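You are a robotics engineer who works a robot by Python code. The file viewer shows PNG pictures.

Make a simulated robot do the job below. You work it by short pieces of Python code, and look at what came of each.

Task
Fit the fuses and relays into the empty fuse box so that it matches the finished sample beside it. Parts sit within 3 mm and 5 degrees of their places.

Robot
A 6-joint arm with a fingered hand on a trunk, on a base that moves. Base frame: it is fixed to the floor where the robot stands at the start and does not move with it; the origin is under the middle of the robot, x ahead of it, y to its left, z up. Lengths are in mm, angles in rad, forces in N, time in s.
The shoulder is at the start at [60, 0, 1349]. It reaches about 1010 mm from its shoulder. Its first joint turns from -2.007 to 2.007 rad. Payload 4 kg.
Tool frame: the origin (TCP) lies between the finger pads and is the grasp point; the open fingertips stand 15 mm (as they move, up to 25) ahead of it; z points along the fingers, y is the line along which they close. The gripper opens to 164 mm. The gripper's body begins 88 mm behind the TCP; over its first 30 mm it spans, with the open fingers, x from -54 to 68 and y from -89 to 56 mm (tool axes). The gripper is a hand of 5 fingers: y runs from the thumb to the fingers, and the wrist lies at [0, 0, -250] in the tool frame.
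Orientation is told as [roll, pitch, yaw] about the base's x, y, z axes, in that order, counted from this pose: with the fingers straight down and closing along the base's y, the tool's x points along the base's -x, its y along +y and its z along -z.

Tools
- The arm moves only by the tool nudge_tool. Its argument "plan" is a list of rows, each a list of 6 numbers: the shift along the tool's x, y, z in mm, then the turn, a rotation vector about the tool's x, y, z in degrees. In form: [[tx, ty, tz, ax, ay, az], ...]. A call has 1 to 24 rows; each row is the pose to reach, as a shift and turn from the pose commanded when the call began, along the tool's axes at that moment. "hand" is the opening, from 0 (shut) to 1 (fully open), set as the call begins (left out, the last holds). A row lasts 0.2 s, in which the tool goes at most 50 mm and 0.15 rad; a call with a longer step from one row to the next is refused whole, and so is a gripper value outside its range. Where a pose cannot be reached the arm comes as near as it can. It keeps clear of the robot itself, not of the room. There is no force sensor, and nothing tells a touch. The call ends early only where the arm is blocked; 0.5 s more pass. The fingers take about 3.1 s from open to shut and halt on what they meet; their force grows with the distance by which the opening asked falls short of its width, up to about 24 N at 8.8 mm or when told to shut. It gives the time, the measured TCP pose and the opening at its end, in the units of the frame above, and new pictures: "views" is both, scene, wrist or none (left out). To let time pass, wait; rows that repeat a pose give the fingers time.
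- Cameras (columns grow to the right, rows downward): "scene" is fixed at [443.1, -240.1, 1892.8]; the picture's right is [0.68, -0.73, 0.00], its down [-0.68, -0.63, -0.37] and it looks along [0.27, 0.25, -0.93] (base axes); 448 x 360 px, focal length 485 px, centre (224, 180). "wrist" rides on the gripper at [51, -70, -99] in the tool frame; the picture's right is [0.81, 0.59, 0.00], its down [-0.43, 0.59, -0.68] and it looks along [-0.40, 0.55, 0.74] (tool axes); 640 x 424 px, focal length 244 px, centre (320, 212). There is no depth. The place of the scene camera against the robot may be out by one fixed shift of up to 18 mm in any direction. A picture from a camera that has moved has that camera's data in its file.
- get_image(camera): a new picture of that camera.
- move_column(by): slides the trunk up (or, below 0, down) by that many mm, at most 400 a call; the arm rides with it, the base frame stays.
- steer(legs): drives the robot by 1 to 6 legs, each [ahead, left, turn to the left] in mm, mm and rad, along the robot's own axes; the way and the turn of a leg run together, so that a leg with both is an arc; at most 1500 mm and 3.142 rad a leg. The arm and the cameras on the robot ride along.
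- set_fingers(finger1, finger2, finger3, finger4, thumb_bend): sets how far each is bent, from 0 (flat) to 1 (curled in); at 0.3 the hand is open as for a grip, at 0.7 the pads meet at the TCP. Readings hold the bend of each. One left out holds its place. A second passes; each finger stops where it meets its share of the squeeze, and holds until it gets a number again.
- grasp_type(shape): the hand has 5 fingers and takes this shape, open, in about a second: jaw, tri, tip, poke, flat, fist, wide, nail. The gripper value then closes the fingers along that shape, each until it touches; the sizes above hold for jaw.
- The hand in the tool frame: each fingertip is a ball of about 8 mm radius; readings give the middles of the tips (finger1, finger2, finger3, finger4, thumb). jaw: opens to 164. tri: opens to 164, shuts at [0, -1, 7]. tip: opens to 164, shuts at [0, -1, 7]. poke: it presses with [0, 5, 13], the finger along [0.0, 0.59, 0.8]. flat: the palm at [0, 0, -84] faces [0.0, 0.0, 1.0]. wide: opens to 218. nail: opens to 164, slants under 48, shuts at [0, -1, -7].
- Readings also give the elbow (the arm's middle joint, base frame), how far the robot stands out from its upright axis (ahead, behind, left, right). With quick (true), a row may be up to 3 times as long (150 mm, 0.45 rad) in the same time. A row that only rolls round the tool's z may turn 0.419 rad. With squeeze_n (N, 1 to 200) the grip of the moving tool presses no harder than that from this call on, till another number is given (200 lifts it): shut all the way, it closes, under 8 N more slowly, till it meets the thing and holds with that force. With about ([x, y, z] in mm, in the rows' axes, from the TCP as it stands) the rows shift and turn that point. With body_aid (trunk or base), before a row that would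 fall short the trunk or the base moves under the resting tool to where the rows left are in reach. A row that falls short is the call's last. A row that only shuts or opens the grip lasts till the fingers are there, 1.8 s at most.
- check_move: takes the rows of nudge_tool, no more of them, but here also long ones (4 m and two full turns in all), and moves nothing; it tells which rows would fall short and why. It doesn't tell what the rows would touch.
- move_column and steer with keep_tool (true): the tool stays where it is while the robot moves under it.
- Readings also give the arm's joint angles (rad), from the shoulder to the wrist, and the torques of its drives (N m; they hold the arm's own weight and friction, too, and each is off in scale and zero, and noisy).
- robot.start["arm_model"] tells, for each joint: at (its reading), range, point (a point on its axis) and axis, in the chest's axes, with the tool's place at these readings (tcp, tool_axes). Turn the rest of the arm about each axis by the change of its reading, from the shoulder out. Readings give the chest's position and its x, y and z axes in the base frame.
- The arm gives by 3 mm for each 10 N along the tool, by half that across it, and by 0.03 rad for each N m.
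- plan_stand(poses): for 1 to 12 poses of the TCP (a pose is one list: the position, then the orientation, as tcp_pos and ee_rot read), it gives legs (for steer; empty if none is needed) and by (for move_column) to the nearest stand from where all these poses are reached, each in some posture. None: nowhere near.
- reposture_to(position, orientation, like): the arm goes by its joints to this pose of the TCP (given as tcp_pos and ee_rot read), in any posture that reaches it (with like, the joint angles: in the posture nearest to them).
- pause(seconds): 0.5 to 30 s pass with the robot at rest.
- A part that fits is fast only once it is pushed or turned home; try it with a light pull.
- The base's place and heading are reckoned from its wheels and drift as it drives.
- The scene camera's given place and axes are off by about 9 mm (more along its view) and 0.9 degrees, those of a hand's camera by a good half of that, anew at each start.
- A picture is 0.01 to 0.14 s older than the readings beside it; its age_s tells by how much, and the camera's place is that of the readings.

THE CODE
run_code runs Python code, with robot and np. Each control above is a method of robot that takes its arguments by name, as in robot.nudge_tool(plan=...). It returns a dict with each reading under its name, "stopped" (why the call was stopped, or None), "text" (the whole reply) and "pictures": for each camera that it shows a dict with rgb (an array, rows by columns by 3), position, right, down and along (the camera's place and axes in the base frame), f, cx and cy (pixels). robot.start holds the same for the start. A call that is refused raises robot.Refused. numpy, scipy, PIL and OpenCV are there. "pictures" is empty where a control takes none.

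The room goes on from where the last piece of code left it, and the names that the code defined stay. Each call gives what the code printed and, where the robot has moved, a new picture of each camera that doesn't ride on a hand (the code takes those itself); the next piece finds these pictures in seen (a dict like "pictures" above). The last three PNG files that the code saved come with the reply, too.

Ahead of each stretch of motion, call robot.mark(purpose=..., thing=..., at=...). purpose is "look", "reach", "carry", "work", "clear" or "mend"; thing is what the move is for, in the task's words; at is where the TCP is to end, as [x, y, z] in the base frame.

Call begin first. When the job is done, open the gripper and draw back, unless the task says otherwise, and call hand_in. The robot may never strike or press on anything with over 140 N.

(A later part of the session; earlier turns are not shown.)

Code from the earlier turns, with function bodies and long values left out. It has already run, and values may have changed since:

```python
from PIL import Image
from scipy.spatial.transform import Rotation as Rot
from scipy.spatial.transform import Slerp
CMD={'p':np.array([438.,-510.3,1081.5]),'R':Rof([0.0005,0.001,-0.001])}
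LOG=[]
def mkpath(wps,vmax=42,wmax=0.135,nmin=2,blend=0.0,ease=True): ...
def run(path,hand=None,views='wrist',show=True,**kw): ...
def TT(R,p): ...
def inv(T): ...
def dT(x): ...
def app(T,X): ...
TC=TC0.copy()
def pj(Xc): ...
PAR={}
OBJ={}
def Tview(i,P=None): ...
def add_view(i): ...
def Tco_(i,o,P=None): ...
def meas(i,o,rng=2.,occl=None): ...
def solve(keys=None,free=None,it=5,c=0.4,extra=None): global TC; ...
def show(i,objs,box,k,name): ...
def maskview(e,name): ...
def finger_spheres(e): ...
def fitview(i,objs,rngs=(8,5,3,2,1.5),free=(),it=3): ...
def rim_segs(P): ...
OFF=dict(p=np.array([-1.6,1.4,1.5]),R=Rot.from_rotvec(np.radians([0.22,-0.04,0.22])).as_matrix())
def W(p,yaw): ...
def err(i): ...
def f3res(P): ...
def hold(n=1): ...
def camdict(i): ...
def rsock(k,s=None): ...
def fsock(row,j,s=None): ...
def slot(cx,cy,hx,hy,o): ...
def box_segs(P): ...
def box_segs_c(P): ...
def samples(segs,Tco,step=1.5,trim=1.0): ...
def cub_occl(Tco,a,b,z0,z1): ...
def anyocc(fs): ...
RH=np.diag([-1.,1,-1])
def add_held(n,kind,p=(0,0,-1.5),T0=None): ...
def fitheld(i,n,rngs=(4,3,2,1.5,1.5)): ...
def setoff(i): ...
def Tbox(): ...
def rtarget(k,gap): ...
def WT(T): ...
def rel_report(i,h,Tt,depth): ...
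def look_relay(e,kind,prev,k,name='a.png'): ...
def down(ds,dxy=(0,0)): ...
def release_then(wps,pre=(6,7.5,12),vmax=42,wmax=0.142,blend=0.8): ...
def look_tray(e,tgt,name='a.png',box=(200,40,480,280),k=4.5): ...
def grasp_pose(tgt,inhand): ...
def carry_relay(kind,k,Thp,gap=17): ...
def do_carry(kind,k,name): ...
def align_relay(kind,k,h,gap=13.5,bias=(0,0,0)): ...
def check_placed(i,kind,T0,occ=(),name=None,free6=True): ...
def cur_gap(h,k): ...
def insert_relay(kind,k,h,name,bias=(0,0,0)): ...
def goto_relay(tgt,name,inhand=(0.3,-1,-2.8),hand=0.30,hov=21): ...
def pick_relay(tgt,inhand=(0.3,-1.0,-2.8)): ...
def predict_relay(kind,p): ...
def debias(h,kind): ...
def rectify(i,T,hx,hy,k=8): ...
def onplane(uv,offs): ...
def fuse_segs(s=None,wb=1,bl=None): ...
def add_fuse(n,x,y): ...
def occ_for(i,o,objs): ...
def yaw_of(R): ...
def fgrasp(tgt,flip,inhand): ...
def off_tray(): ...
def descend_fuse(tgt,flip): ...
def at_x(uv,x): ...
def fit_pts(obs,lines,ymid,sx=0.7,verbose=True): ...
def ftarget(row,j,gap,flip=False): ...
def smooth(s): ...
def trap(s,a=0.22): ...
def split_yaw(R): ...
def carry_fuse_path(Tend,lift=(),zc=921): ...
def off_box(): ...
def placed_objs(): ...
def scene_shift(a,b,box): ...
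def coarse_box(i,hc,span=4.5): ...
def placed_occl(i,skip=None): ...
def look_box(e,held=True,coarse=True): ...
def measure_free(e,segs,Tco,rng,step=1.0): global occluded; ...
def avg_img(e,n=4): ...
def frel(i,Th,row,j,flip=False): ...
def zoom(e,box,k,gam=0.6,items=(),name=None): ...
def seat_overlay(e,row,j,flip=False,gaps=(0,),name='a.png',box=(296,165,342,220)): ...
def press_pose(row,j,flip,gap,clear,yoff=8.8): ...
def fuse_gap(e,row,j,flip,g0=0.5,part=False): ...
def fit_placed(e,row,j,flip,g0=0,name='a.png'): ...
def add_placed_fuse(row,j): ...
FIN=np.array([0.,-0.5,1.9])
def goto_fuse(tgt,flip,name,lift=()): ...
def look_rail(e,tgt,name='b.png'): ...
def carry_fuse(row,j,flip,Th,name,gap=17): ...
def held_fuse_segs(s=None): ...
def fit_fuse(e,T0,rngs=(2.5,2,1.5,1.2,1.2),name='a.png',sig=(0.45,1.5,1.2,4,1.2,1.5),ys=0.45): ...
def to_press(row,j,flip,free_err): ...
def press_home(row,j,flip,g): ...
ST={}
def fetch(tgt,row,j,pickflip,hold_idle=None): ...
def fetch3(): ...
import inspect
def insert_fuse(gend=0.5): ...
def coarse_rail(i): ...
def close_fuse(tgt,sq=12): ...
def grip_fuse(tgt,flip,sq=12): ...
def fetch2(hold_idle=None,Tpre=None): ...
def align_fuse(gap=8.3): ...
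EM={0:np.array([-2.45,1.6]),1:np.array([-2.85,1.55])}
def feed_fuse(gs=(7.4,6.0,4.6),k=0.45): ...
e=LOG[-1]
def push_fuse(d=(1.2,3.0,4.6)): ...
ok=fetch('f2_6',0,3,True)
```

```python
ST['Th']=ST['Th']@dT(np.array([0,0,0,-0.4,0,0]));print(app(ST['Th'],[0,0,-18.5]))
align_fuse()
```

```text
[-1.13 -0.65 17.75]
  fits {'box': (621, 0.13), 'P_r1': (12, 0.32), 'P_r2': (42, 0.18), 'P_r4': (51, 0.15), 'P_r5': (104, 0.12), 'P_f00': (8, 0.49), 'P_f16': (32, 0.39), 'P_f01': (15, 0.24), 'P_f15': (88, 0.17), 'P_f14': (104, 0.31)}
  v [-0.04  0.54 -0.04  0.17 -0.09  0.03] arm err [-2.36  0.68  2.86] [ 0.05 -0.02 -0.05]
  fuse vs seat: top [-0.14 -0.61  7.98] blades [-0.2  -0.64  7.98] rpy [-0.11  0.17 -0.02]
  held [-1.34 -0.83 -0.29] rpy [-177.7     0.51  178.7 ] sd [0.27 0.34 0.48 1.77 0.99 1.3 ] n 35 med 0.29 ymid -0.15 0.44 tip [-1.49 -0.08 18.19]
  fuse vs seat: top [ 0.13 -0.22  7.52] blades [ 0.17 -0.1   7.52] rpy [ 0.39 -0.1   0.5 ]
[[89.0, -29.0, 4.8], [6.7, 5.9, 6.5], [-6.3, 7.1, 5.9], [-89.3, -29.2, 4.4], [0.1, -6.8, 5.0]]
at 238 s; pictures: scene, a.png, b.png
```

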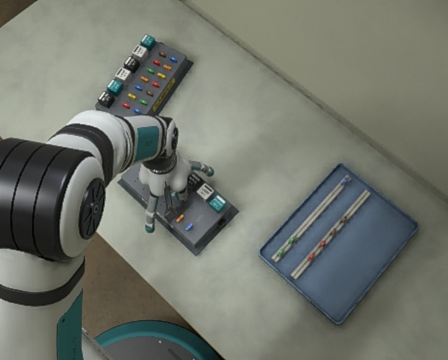

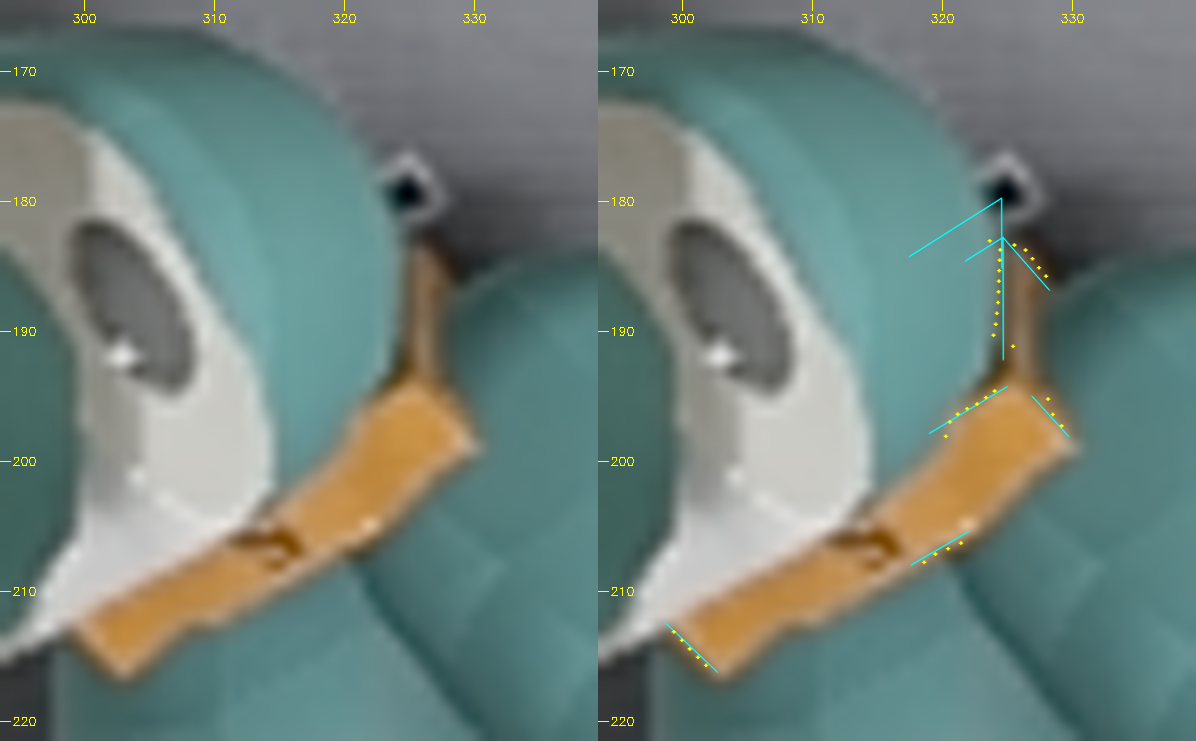

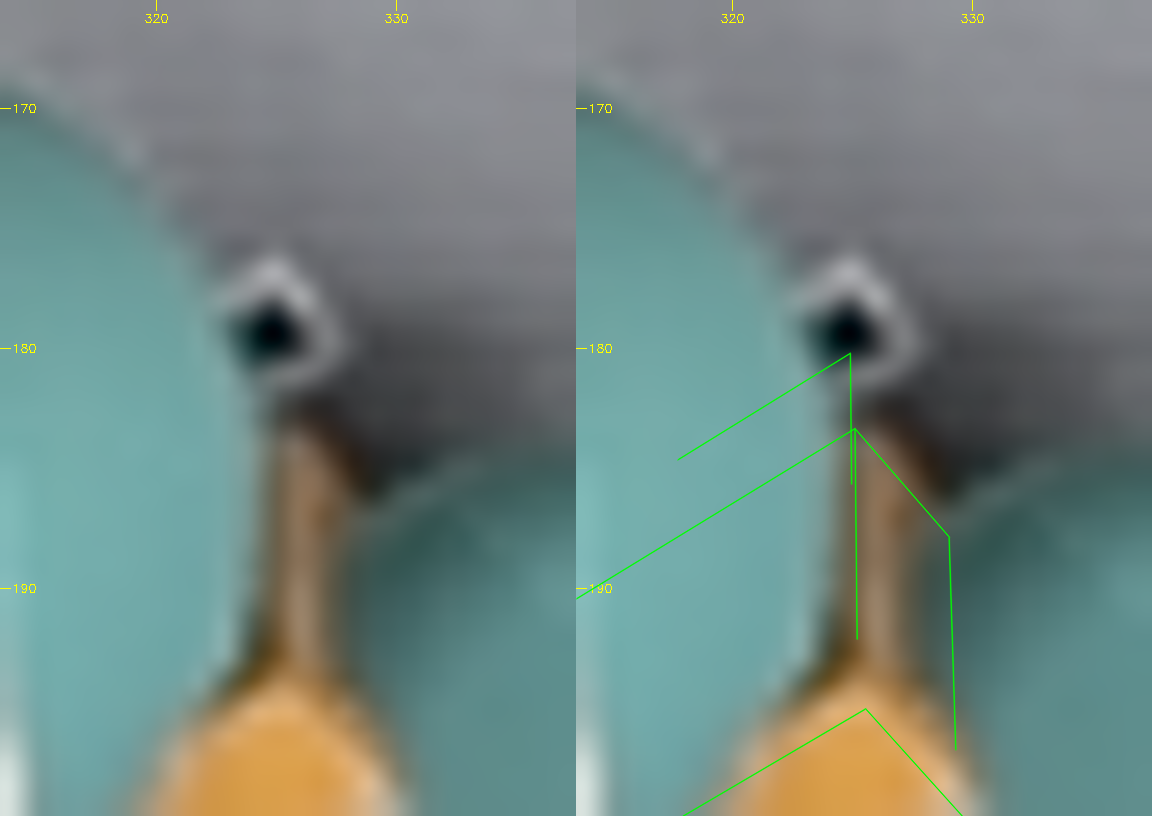

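```python
def avgT(A,B,w=0.5):
    return TT(Slerp([0,1],Rot.from_matrix([A[:3,:3],B[:3,:3]]))([w]).as_matrix()[0],(1-w)*A[:3,3]+w*B[:3,3])
ST['Th']=avgT(ST['Th'],ST['Th2'],0.4)
g=feed_fuse(gs=(7.3,6.0,4.6),k=0.65);print(g)
```

```text
fits {'box': (620, 0.13), 'P_r1': (12, 0.28), 'P_r2': (43, 0.15), 'P_r4': (50, 0.16), 'P_r5': (107, 0.16), 'P_f00': (10, 0.31), 'P_f16': (29, 0.34), 'P_f01': (16, 0.21), 'P_f15': (91, 0.18), 'P_f14': (109, 0.29)}
  v [-0.94 -0.5  -0.13  0.08 -0.09  0.1 ] arm err [-2.04  0.55  3.7 ] [0.18 0.04 0.13]
  fed: tool over box 16.75 tips [[89.0, -29.0, 4.8], [6.7, 5.9, 6.5], [-6.7, 6.8, 4.5], [-89.3, -29.2, 4.4], [0.1, -7.8, 5.4]] tau [-19.89, -5.94] [-17.71, -5.23]
  fuse vs seat: top [ 0.36 -0.45  5.44] blades [ 0.34 -0.41  5.44] rpy [0.13 0.07 0.18]
  held [-1.17 -1.37 -1.17] rpy [-176.85    0.57  178.8 ] sd [0.26 0.35 0.49 1.97 0.96 1.24] n 35 med 0.25 ymid -0.73 0.25 tip [-1.33 -0.35 17.3 ]
  fuse vs seat: top [ 0.36 -0.73  6.06] blades [ 0.41 -0.32  6.07] rpy [ 1.27 -0.16  0.39]
5.749751875199451
at 239 s; pictures: scene, b.png
```

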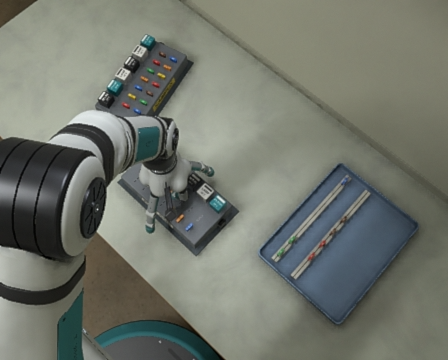

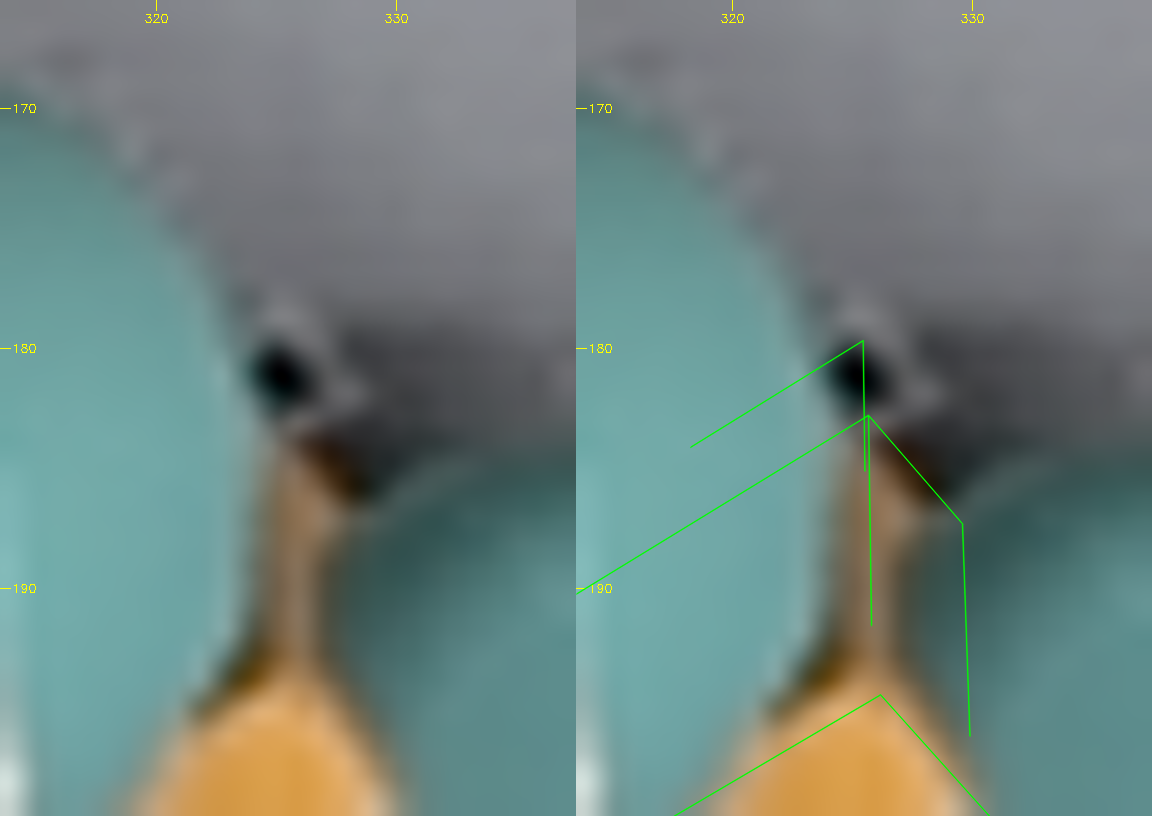

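```python
def push_fuse(d=(1.2,3.0,4.6),dxy=(0,0)):
    row,j,flip,name=[ST[k_] for k_ in('row','j','flip','name')];Th=ST['Th']
    e=run(down(d,dxy),hand=0.0 if row==0 else None,squeeze_n=22,show=False);look_box(e);i=e['i']
    print('  pushed: tool over box',round(Tview(i)[2,3]-PAR['box'][2],2),'tips',e['r']['fingertips'],'tau',e['r']['joint torques'][1:4:2])
    T=fit_fuse(e,TT(RH,Th[:3,3]-[0,0,0.8]),rngs=(2,1.2,0.9,0.8),name=None);D=frel(i,T,row,j,flip)
    seat_overlay(e,row,j,flip,gaps=(4,),name='c.png');return D[2,3]
g=push_fuse(dxy=(-0.3,0.35));print(g)
```

```text
fits {'box': (611, 0.13), 'P_r1': (15, 0.28), 'P_r2': (42, 0.18), 'P_r4': (53, 0.15), 'P_r5': (110, 0.12), 'P_f00': (15, 0.29), 'P_f16': (28, 0.35), 'P_f01': (15, 0.21), 'P_f15': (94, 0.19), 'P_f14': (110, 0.21)}
  v [-1.49 -0.64  0.5   0.04 -0.11  0.08] arm err [-2.01  0.71  6.14] [ 0.17 -0.01  0.13]
  pushed: tool over box 14.59 tips [[89.0, -29.0, 4.8], [4.7, 6.2, 5.4], [-5.3, 5.6, 5.9], [-89.3, -29.2, 4.4], [0.0, -7.6, 5.7]] tau [-15.63, -3.96]
  held [-1.14 -1.5  -1.87] rpy [-175.95    0.5   179.24] sd [0.26 0.33 0.46 1.74 1.02 1.21] n 34 med 0.15 ymid -0.85 0.07 tip [-1.28 -0.19 16.59]
  fuse vs seat: top [ 0.04 -0.32  4.6 ] blades [0.1  0.38 4.62] rpy [ 2.16 -0.16 -0.06]
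4.603430566508467
at 240 s; pictures: scene, c.png
```

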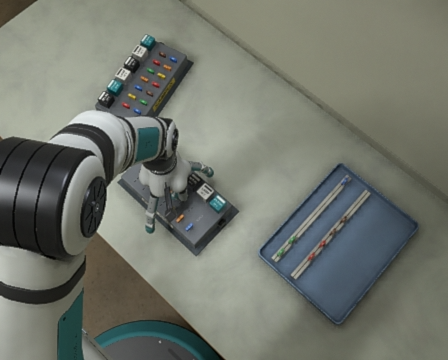

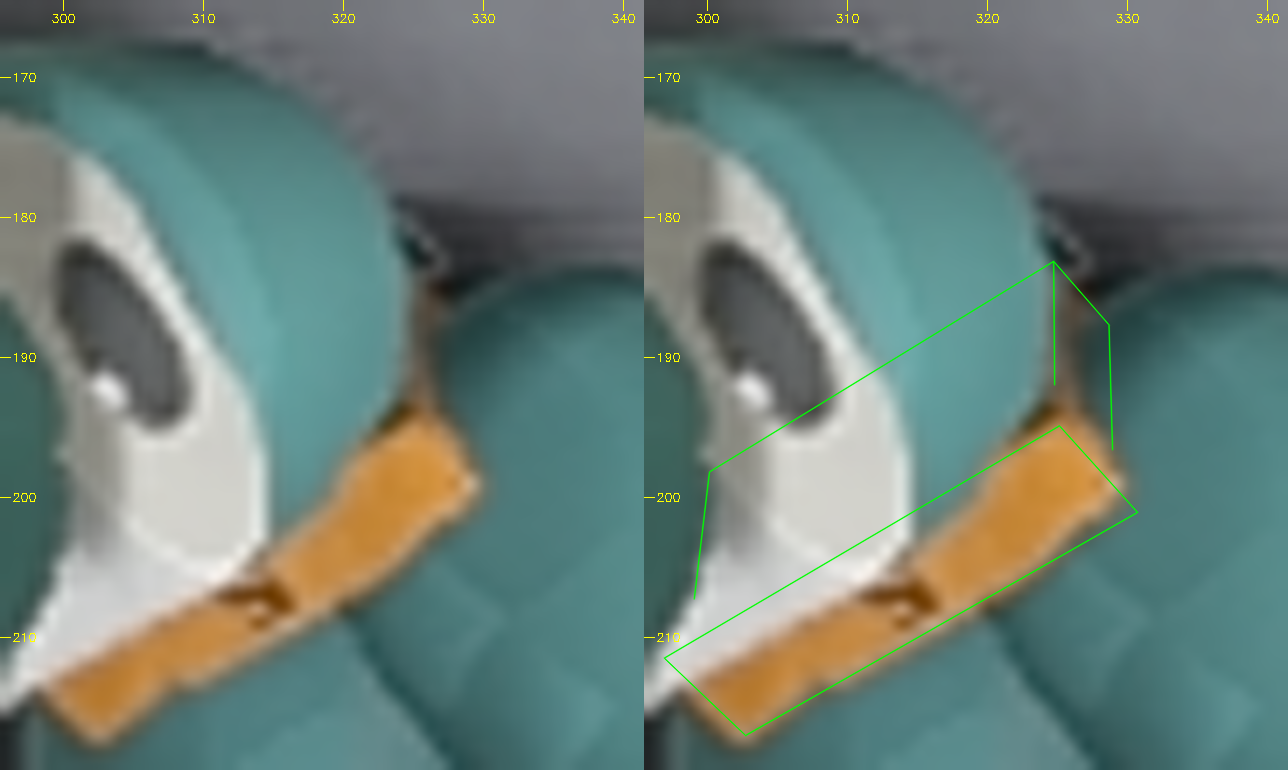

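```python
x=to_press(0,3,False,ST['free'])
```

```text
fits {'box': (611, 0.14), 'P_r0': (11, 0.14), 'P_r2': (38, 0.19), 'P_r3': (9, 0.42), 'P_r5': (88, 0.1), 'P_f16': (61, 0.34), 'P_f15': (100, 0.19), 'P_f14': (88, 0.17)}
  v [-1.6   0.42  0.78 -0.01 -0.05  0.05] arm err [-1.92  0.32  2.44] [0.24 0.07 0.05]
  bend [0.0, 0.68, 0.67, 0.0, 0.67] [[7.6, 12.2, 6.3], [-8.3, 11.4, 7.1]]
  seat in tool [ 0.42 11.11 20.73] rpy [ 179.81    0.09 -179.9 ]
  placed: base [ 0.19 -0.07  2.06] rot [-5.41  0.06  0.94] top [0.2  1.05 2.01] sd [0.22 0.23 0.48 1.52 2.01 1.31] 39
at 242 s; pictures: scene, a.png
```

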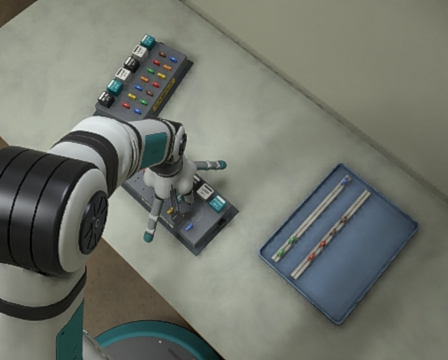

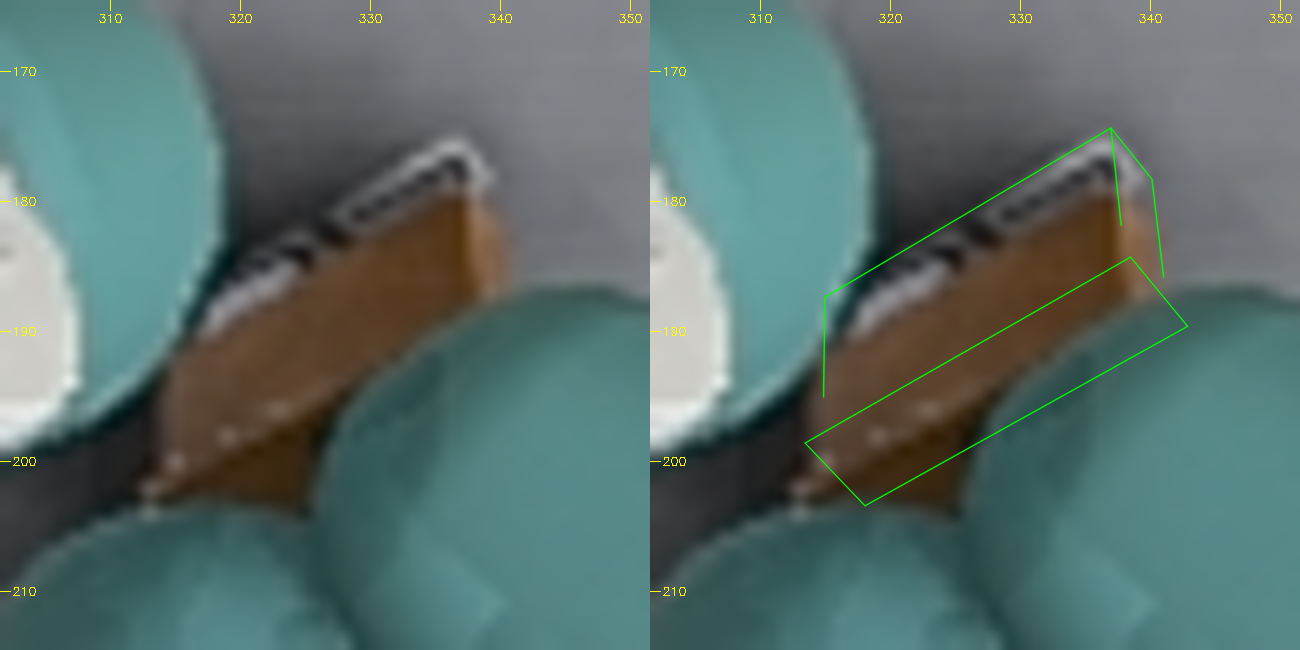

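```python
press_home(0,3,False,5)
```

```text
fits {'box': (625, 0.16), 'P_r0': (6, 0.14), 'P_r2': (40, 0.18), 'P_r4': (11, 0.16), 'P_r5': (95, 0.11), 'P_f16': (56, 0.35), 'P_f15': (106, 0.29), 'P_f14': (94, 0.19)}
  v [-0.02  0.17 -0.41 -0.07 -0.05  0.06] arm err [-2.08  1.16  8.13] [ 0.24 -0.31  0.26]
  pressed: tool over box 24.49 tips [[6.5, 9.0, 5.2], [-8.3, 9.7, 5.1]] tau [-14.2, -3.27] gap [ 0.03 -0.01 -0.38]
at 243 s; pictures: scene, b.png
```

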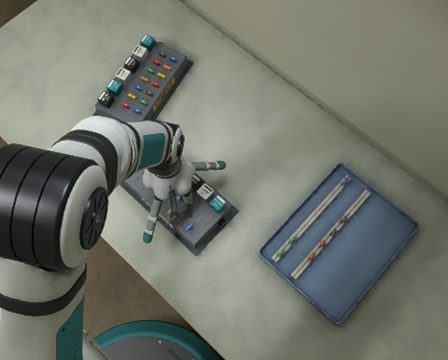

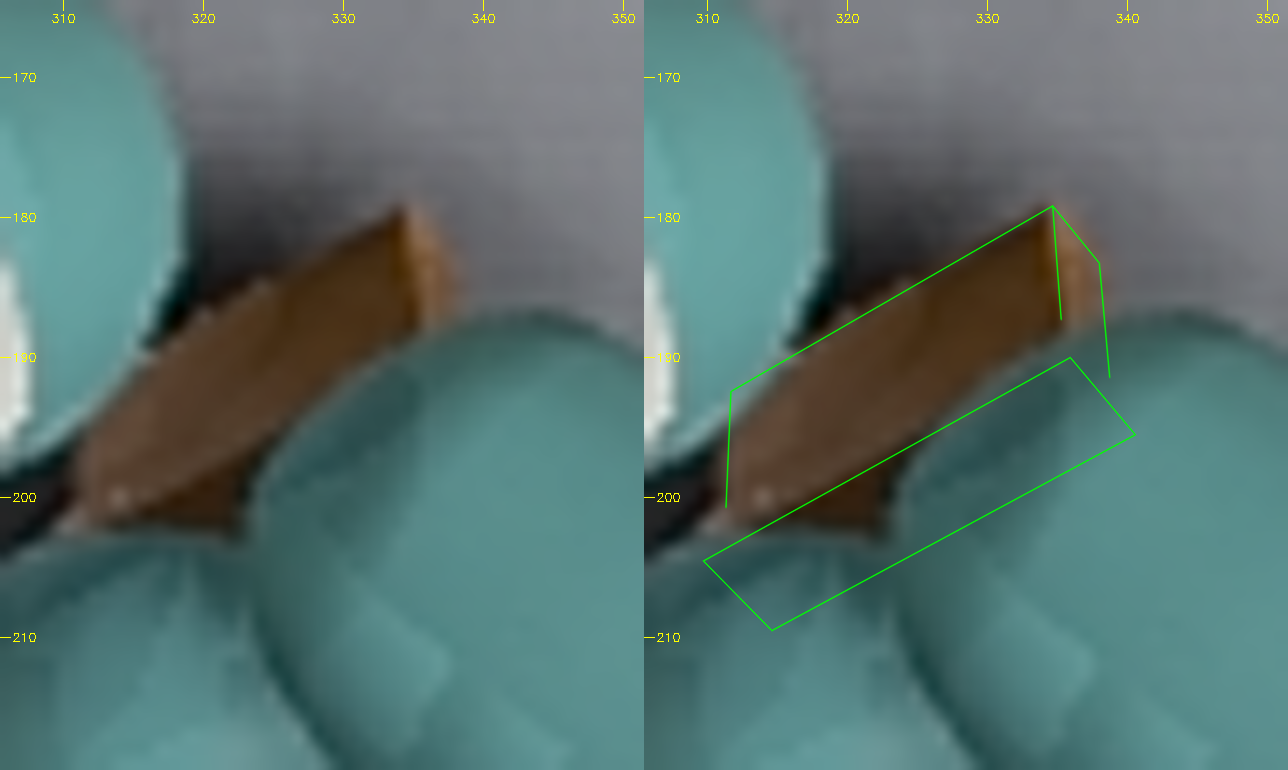

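```python
add_placed_fuse(0,3)
ok=fetch('f2_2',1,3,False);print(ok)
```

```text
#116 cmd [ 791.95 -221.49  866.43]
t 246.7 stop None tcp [790.1, -222.2, 868.3] rot [0.003, -0.001, -0.006] w 19.1
  tips [[112.4, -35.4, -10.6], [10.8, 13.6, 6.7], [-10.4, 14.0, 7.2], [-111.7, -37.0, -10.8], [0.0, -17.3, 6.4]] bend [0.0, 0.65, 0.65, 0.0, 0.65]
  q [0.145, 0.824, 0.0, 1.676, 0.003, 0.642, -1.712] tau [0.77, -22.85, -1.9, -7.33, 0.08, 0.02, 0.18] chest [176.9, -141.1, 1209.5] base [173.7, -143.3, 0.002]
15
  fits {'f1_0': (74, 0.16), 'f1_1': (71, 0.22), 'f1_6': (21, 0.28), 'f2_1': (85, 0.13), 'f2_2': (63, 0.18), 'f2_3': (52, 0.28), 'f2_4': (24, 0.15), 'r1': (153, 0.09), 'r2': (109, 0.12)}
  v [-1.66 -2.01 -1.49  0.04 -0.04 -0.07] arm err [-1.53 -2.37  2.49] [0.11 0.1  0.39]
  target in tool [ 0.87  3.25 19.19] rpy [ 179.94    0.05 -179.81]
CHECK HOVER
False
at 247 s; pictures: scene, b.png
```

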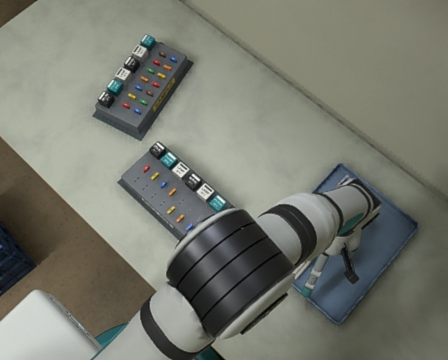

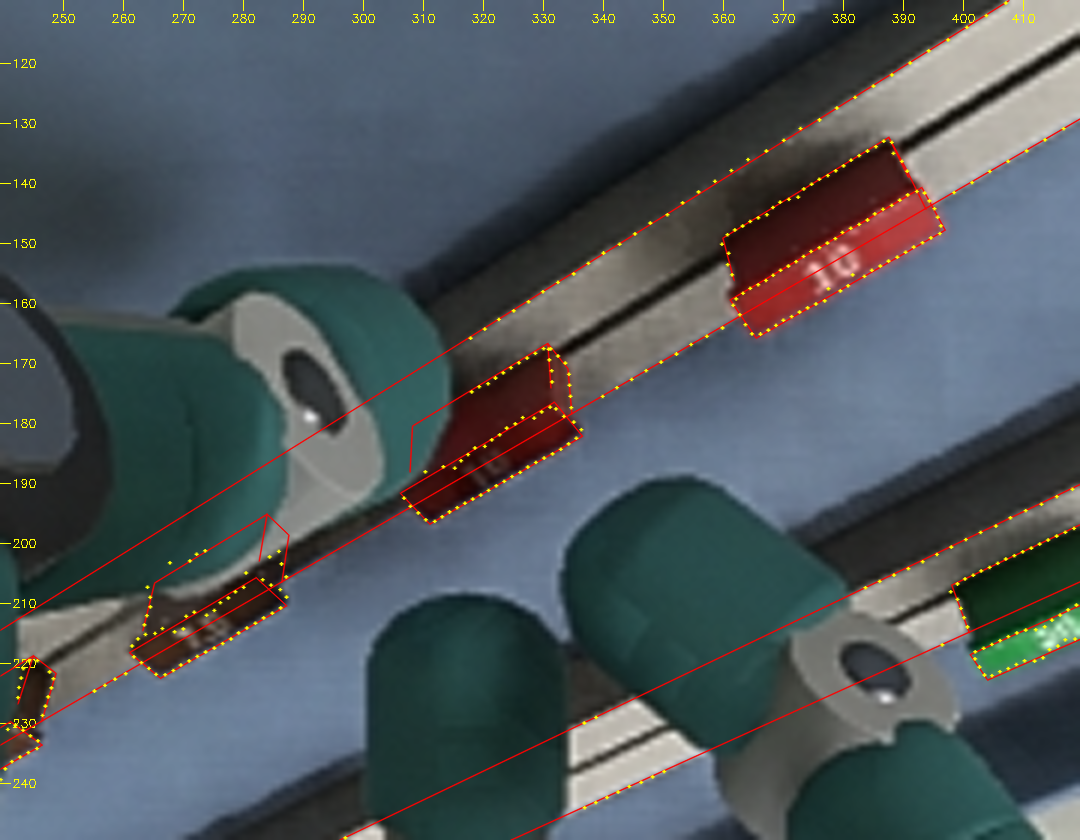

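```python
def descend_fuse(tgt,flip):
    setoff(LOG[-1]['i']);OFF['p'][0]=-1.8+0.5*(OFF['p'][0]+2.2);OFF['p'][1]=0.1+0.35*OFF['p'][1]
    p,R=WT(fgrasp(tgt,flip,FIN));H=CMD['p'][2]-p[2]
    e=run([(p+[0,0,H*s],R) for s in (0.75,0.4,0.12,0)],show=False);return e
src=inspect.getsource(goto_fuse).replace("OFF['p']=np.array([-2.4,1.4,2.3])","OFF['p']=np.array([-2.2,-0.3,2.3])");exec(src)
ok=fetch2();print(ok)
```

```text
fits {'f1_0': (47, 0.11), 'f1_1': (60, 0.28), 'f1_6': (16, 0.47), 'f2_1': (96, 0.14), 'f2_2': (73, 0.31), 'f2_3': (71, 0.3), 'r1': (150, 0.06), 'r2': (118, 0.1)}
  v [-1.49 -2.88 -0.3  -0.01  0.14  0.01] arm err [-1.44 -0.74  3.27] [0.18 0.08 0.51]
  target in tool [ 0.03 -0.5   3.19] rpy [ 179.94   -0.02 -179.88]
  tips [[104.8, -33.5, -4.1], [5.9, 7.4, 6.3], [-5.7, 6.6, 6.0], [-105.5, -34.1, -4.2], [-0.7, -7.7, 5.3]]
  held [ 0.02 -0.1  -0.35] rpy [179.48   0.3  179.56] sd [0.24 0.36 0.52 1.46 0.92 1.23] n 38 med 0.2 ymid -0.35 -0.19 tip [-0.08 -0.27 18.15]
#120 cmd [618.77  99.73 888.69]
t 256.5 stop None tcp [613.6, 99.7, 890.6] rot [0.016, -0.001, 3.129] w 96.1
  tips [[107.2, -34.4, -6.0], [5.9, 7.4, 6.3], [-5.7, 6.6, 6.0], [-108.2, -34.4, -5.6], [-0.7, -7.7, 5.3]] bend [0.1, 0.7, 0.7, 0.1, 0.69]
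  q [-0.571, 0.586, 0.0, 2.07, -0.024, 0.492, 2.175] tau [1.34, -18.09, -1.83, -6.45, -0.05, 0.16, 0.11] chest [177.2, -139.8, 1209.4] base [173.7, -143.3, 0.002]
  fits {'box': (571, 0.16), 'P_r2': (63, 0.24), 'P_f00': (12, 0.36), 'P_f01': (114, 0.27), 'P_f02': (98, 0.14), 'P_f03': (88, 0.22)}
  v [ 1.    0.24 -1.    0.11  0.12  0.06] arm err [-3.51  0.77  2.44] [0.28 0.03 0.23]
  held [-0.12 -0.29 -0.42] rpy [ 179.07   -0.58 -179.14] sd [0.24 0.32 0.45 1.57 0.93 1.23] n 37 med 0.18 ymid -0.35 0.05 tip [ 0.07 -0.59 18.08]
  fuse vs seat: top [ 1.15 -0.15 11.41] blades [ 0.97 -0.19 11.41] rpy [-0.16  0.56 -0.87]
True
at 257 s; pictures: scene, c.png, a.png
```

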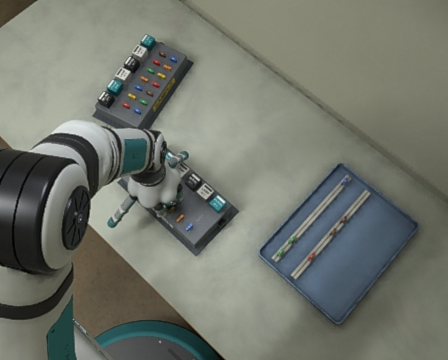

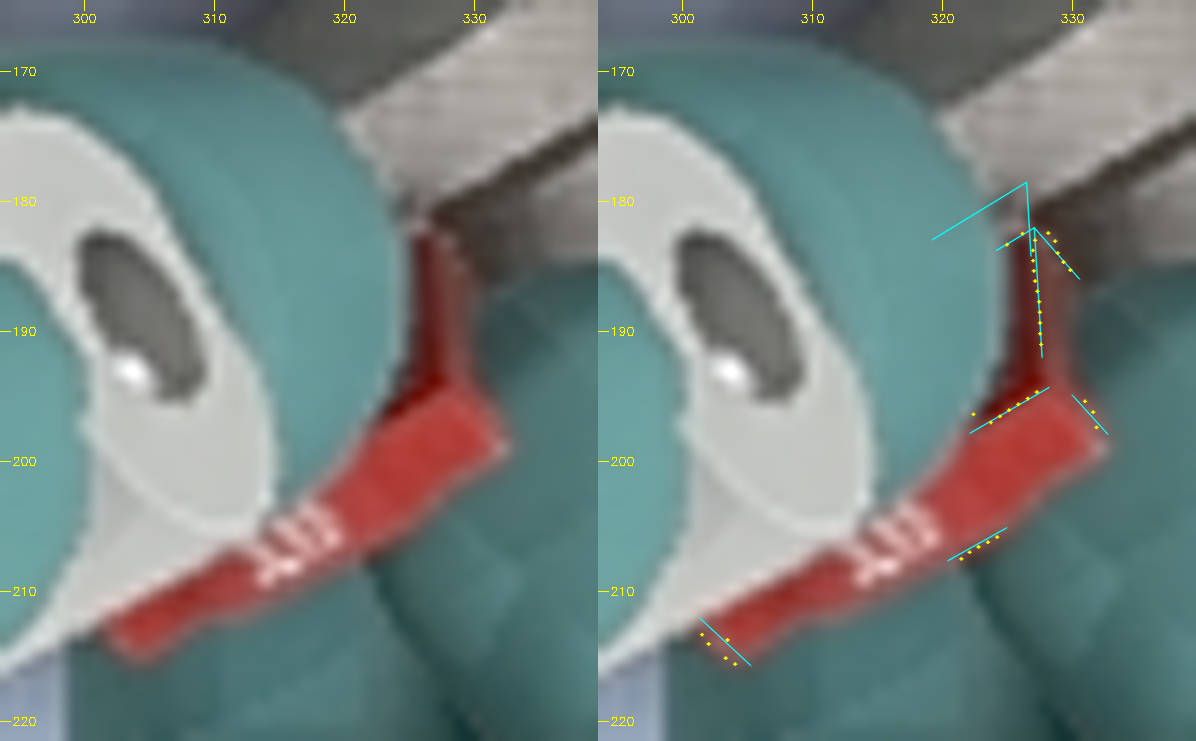

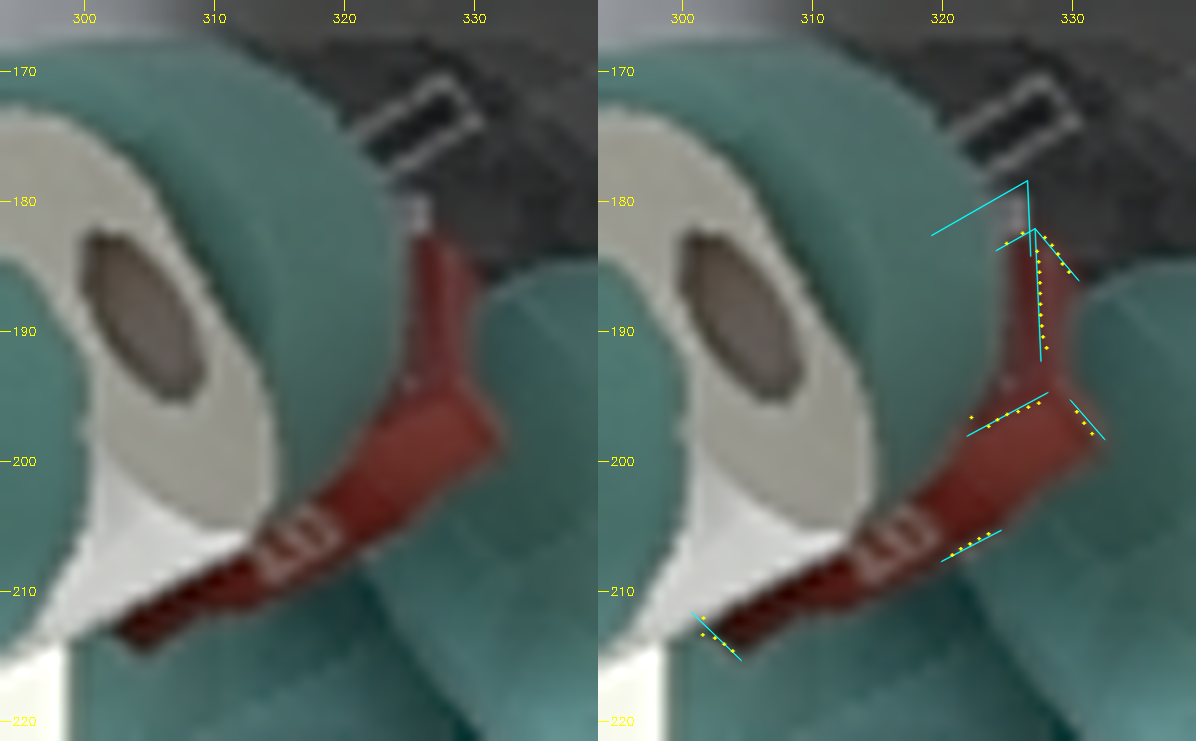

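```python
for k in (81,82,83,99,100,101,118,119,120): print(k,LOG[k]['r']['bend'],LOG[k]['r']['fingertips'][0])
def align_fuse(gap=8.3,k=0.6):
    row,j,flip,name=[ST[k_] for k_ in('row','j','flip','name')]
    setoff(LOG[-1]['i']);OFF['p'][:2]=EM[row]+k*(OFF['p'][:2]-EM[row]);Th=ST['Th']
    e=run(mkpath([WT(ftarget(row,j,gap,flip)@inv(Th))],nmin=2),show=False);look_box(e)
    frel(e['i'],Th,row,j,flip)
    T=fit_fuse(e,TT(RH,[ST['Tpre'][0,3],Th[1,3],Th[2,3]]),rngs=(2,1.2,0.9,0.8));ST['Th2']=T;frel(e['i'],T,row,j,flip);print(e['r']['fingertips'])
    b=(314,166,338,200);C=inv(Tview(e['i'])@TC)@ftarget(row,j,(inv(ftarget(row,j,0,flip))@Tview(e['i'])@Th)[2,3],flip)
    Image.fromarray(np.hstack([zoom(e,b,24,.65),zoom(e,b,24,.65,[(fuse_segs(bl=PAR['bl']),C,(0,255,0))])])).save('b.png')
EM={0:np.array([-2.3,1.2]),1:np.array([-2.95,1.35])}
ST['Th']=avgT(ST['Th'],TT(RH,[0,-0.2,-0.4]),0.4)
align_fuse()
```

```text
81 [0.14, 0.68, 0.69, 0.14, 0.7] [103.1, -33.9, -2.9]
82 [0.11, 0.68, 0.69, 0.12, 0.71] [106.0, -35.3, -5.3]
83 [0.03, 0.69, 0.69, 0.07, 0.71] [110.6, -35.6, -8.5]
99 [0.14, 0.68, 0.68, 0.15, 0.7] [104.2, -33.7, -3.1]
100 [0.04, 0.68, 0.69, 0.1, 0.7] [109.7, -35.6, -7.7]
101 [0.0, 0.68, 0.68, 0.07, 0.71] [111.4, -36.3, -9.8]
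118 [0.13, 0.7, 0.7, 0.13, 0.69] [104.8, -33.5, -4.1]
119 [0.11, 0.7, 0.7, 0.11, 0.69] [105.4, -33.5, -5.2]
120 [0.1, 0.7, 0.7, 0.1, 0.69] [107.2, -34.4, -6.0]
  fits {'box': (553, 0.16), 'P_r2': (51, 0.22), 'P_f00': (12, 0.43), 'P_f16': (7, 0.39), 'P_f01': (126, 0.27), 'P_f15': (7, 0.35), 'P_f02': (98, 0.13), 'P_f03': (90, 0.14)}
  v [-0.39 -0.59 -1.82  0.07  0.09  0.08] arm err [-3.38  0.64  3.08] [0.32 0.07 0.27]
  fuse vs seat: top [0.09 0.36 8.94] blades [0.1  0.35 8.94] rpy [-0.05 -0.04  0.05]
  held [-0.09 -0.36 -0.44] rpy [ 179.71   -0.53 -179.26] sd [0.23 0.32 0.45 1.47 0.91 1.21] n 37 med 0.17 ymid -0.35 0.04 tip [ 0.08 -0.45 18.06]
  fuse vs seat: top [0.11 0.26 8.97] blades [0.06 0.33 8.97] rpy [ 0.22  0.15 -0.18]
[[107.2, -34.4, -6.0], [5.9, 7.4, 6.3], [-5.7, 6.6, 6.0], [-108.2, -34.4, -5.6], [-0.7, -7.7, 5.3]]
at 257 s; pictures: scene, a.png, b.png
```

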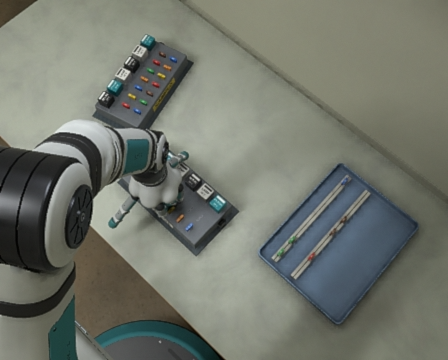

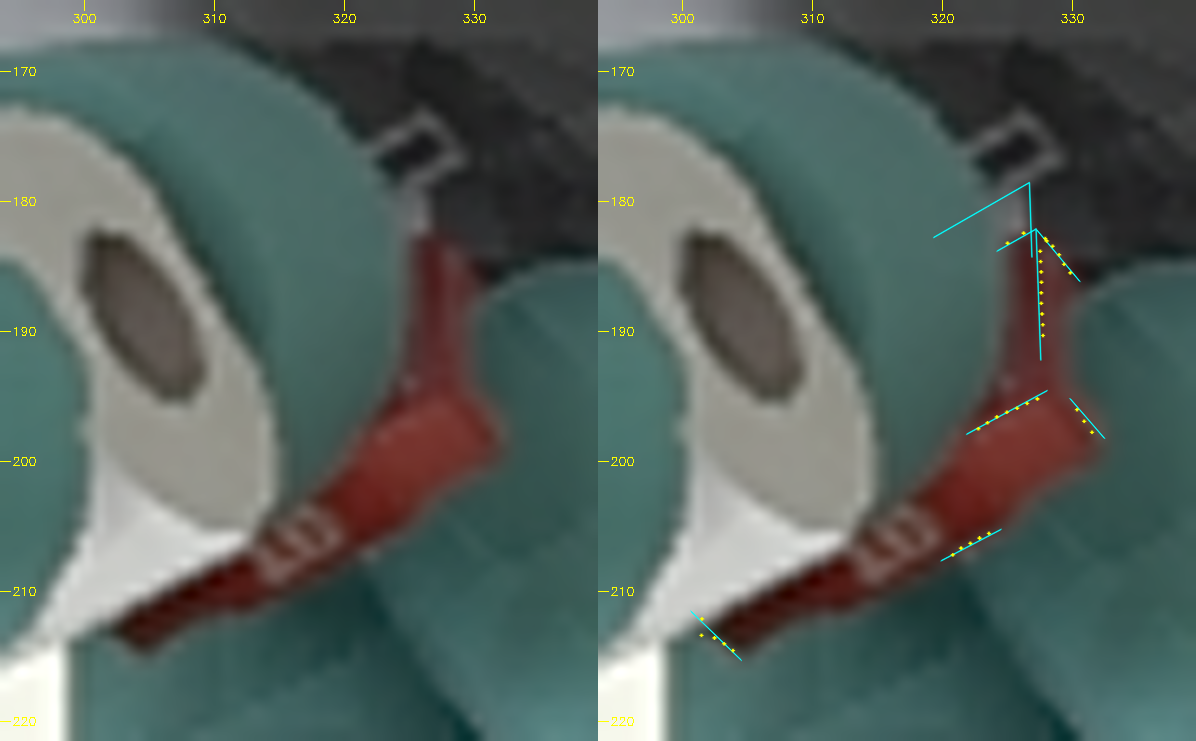

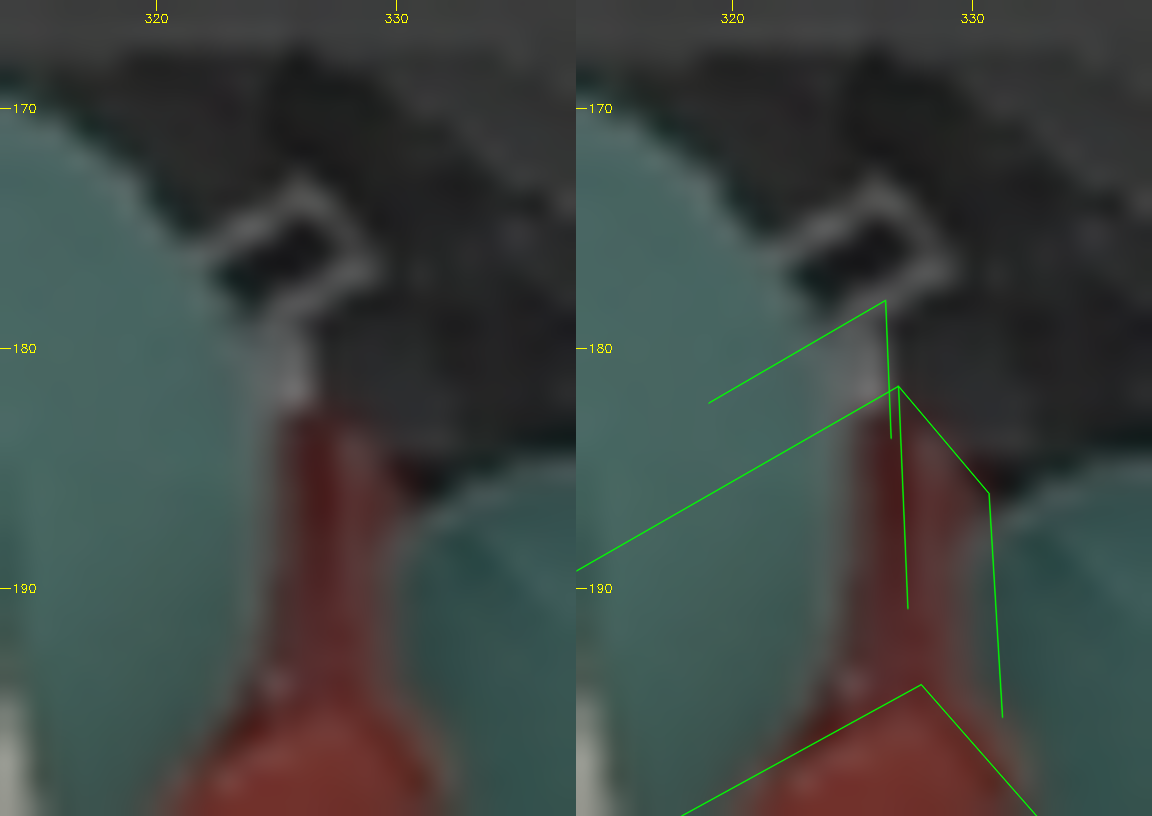

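```python
g=feed_fuse(gs=(7.4,6.0,4.6),k=0.75);print(g)
```

```text
fits {'box': (546, 0.17), 'P_r2': (44, 0.16), 'P_f00': (20, 0.51), 'P_f16': (12, 0.38), 'P_f01': (128, 0.21), 'P_f15': (11, 0.4), 'P_f02': (110, 0.19), 'P_f03': (92, 0.18)}
  v [ 0.36  0.09 -0.25  0.09  0.1   0.04] arm err [-3.37  1.11  3.96] [0.34 0.15 0.33]
  fed: tool over box 16.97 tips [[108.5, -36.2, -8.0], [5.5, 8.2, 5.6], [-6.8, 7.8, 7.3], [-109.1, -35.9, -7.6], [0.4, -6.8, 4.5]] tau [-19.08, -6.39] [-17.49, -5.76]
  fuse vs seat: top [ 0.1  -0.29  5.48] blades [ 0.13 -0.29  5.48] rpy [-0.01 -0.09  0.05]
  held [-0.19 -0.12 -0.48] rpy [-176.16   -0.03  179.91] sd [0.25 0.34 0.49 1.61 0.93 1.31] n 31 med 0.19 ymid 0.6 0.25 tip [-0.18  1.12 17.98]
  fuse vs seat: top [ 0.22 -0.15  5.55] blades [0.34 1.26 5.61] rpy [ 4.38 -0.41  0.65]
5.518170976597014
at 258 s; pictures: scene, b.png
```

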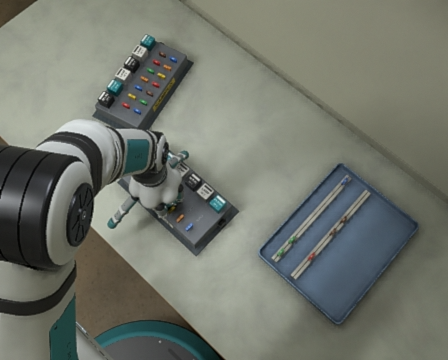

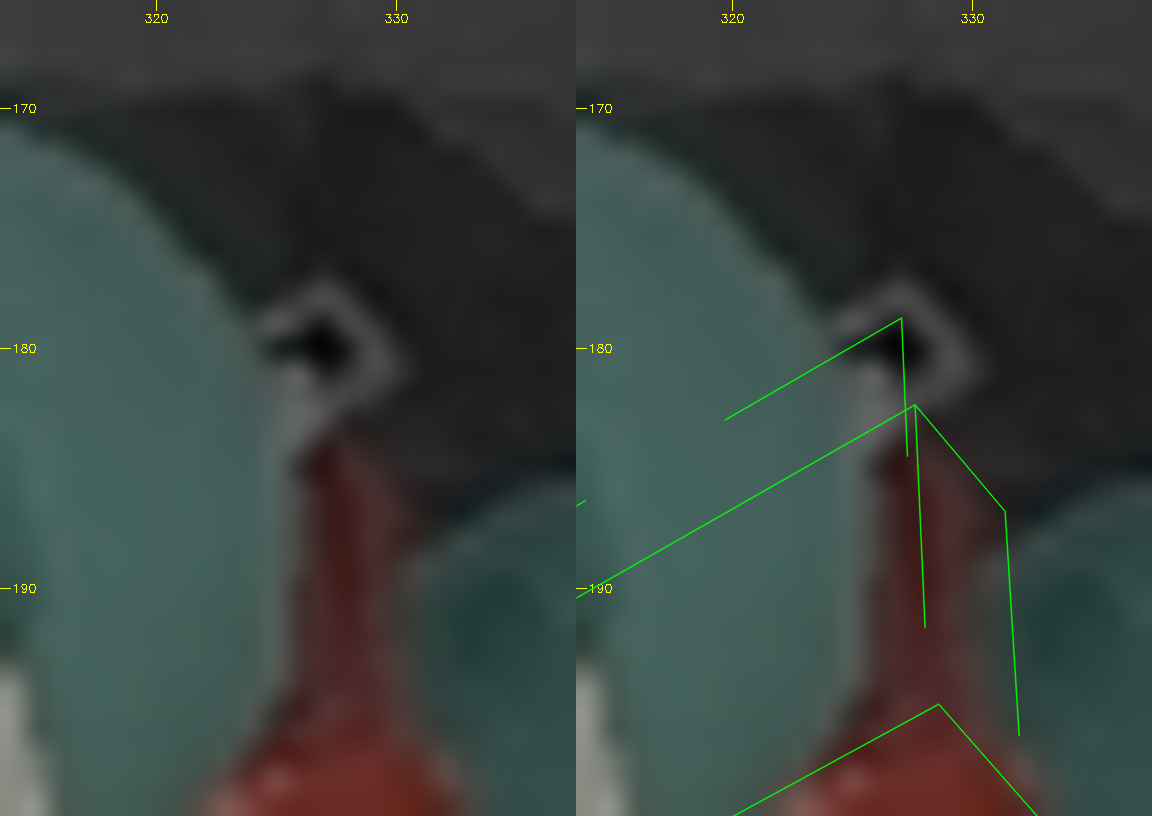

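```python
g=push_fuse();print(g)
```

```text
fits {'box': (515, 0.18), 'P_r2': (83, 0.24), 'P_f00': (32, 0.55), 'P_f16': (19, 0.29), 'P_f01': (131, 0.17), 'P_f15': (19, 0.3), 'P_f02': (109, 0.13), 'P_f03': (100, 0.18)}
  v [ 0.99 -0.49  0.07  0.07  0.17  0.1 ] arm err [-2.55  1.56  5.68] [0.38 0.12 0.31]
  pushed: tool over box 14.09 tips [[113.0, -36.7, -10.5], [5.5, 8.2, 5.6], [-6.0, 8.2, 6.0], [-111.8, -35.3, -11.6], [0.3, -6.0, 4.9]] tau [-15.44, -4.14]
  held [-0.32  0.78 -1.1 ] rpy [179.43   0.84 179.34] sd [0.26 0.34 0.46 1.9  1.02 1.32] n 30 med 0.33 ymid 1.1 0.4 tip [-0.59  0.6  17.4 ]
  fuse vs seat: top [-0.48  0.28  3.3 ] blades [-0.08  0.26  3.3 ] rpy [-0.08 -1.25  1.2 ]
3.2952678997260367
at 259 s; pictures: scene, c.png
```

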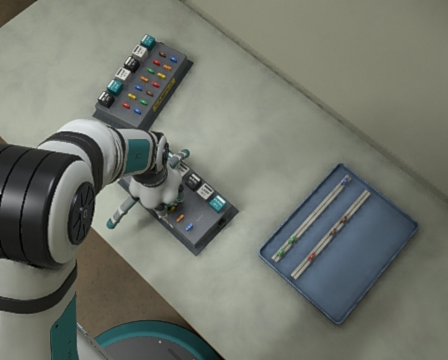

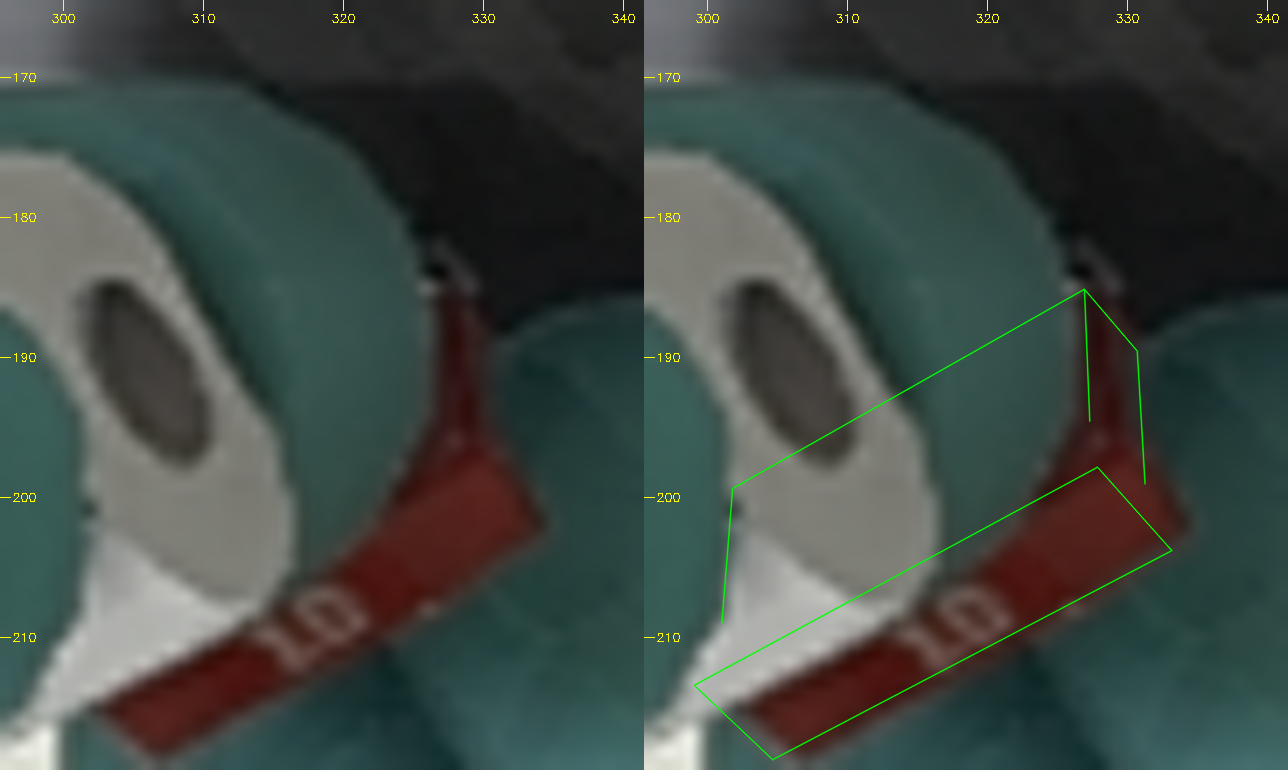

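```python
x=to_press(1,3,True,ST['free'])
```

```text
fits {'box': (514, 0.14), 'P_r1': (14, 0.36), 'P_r2': (82, 0.22), 'P_r3': (12, 0.28), 'P_f00': (61, 0.33), 'P_f01': (98, 0.13), 'P_f02': (83, 0.18), 'P_f03': (78, 0.15)}
  v [-0.24 -0.24 -0.8   0.09  0.1   0.04] arm err [-3.44  1.26  4.12] [0.08 0.15 0.32]
  bend [0.0, 0.67, 0.67, 0.0, 0.67] [[8.0, 10.6, 7.0], [-7.9, 10.8, 5.8]]
  seat in tool [ 0.19 10.85 22.18] rpy [ 179.76   -0.08 -179.96]
  placed: base [-0.19  0.14  4.19] rot [-0.43 -1.23 -0.03] top [-0.45  0.23  4.18] sd [0.22 0.23 0.45 1.3  2.37 1.51] 36
at 261 s; pictures: scene, a.png
```

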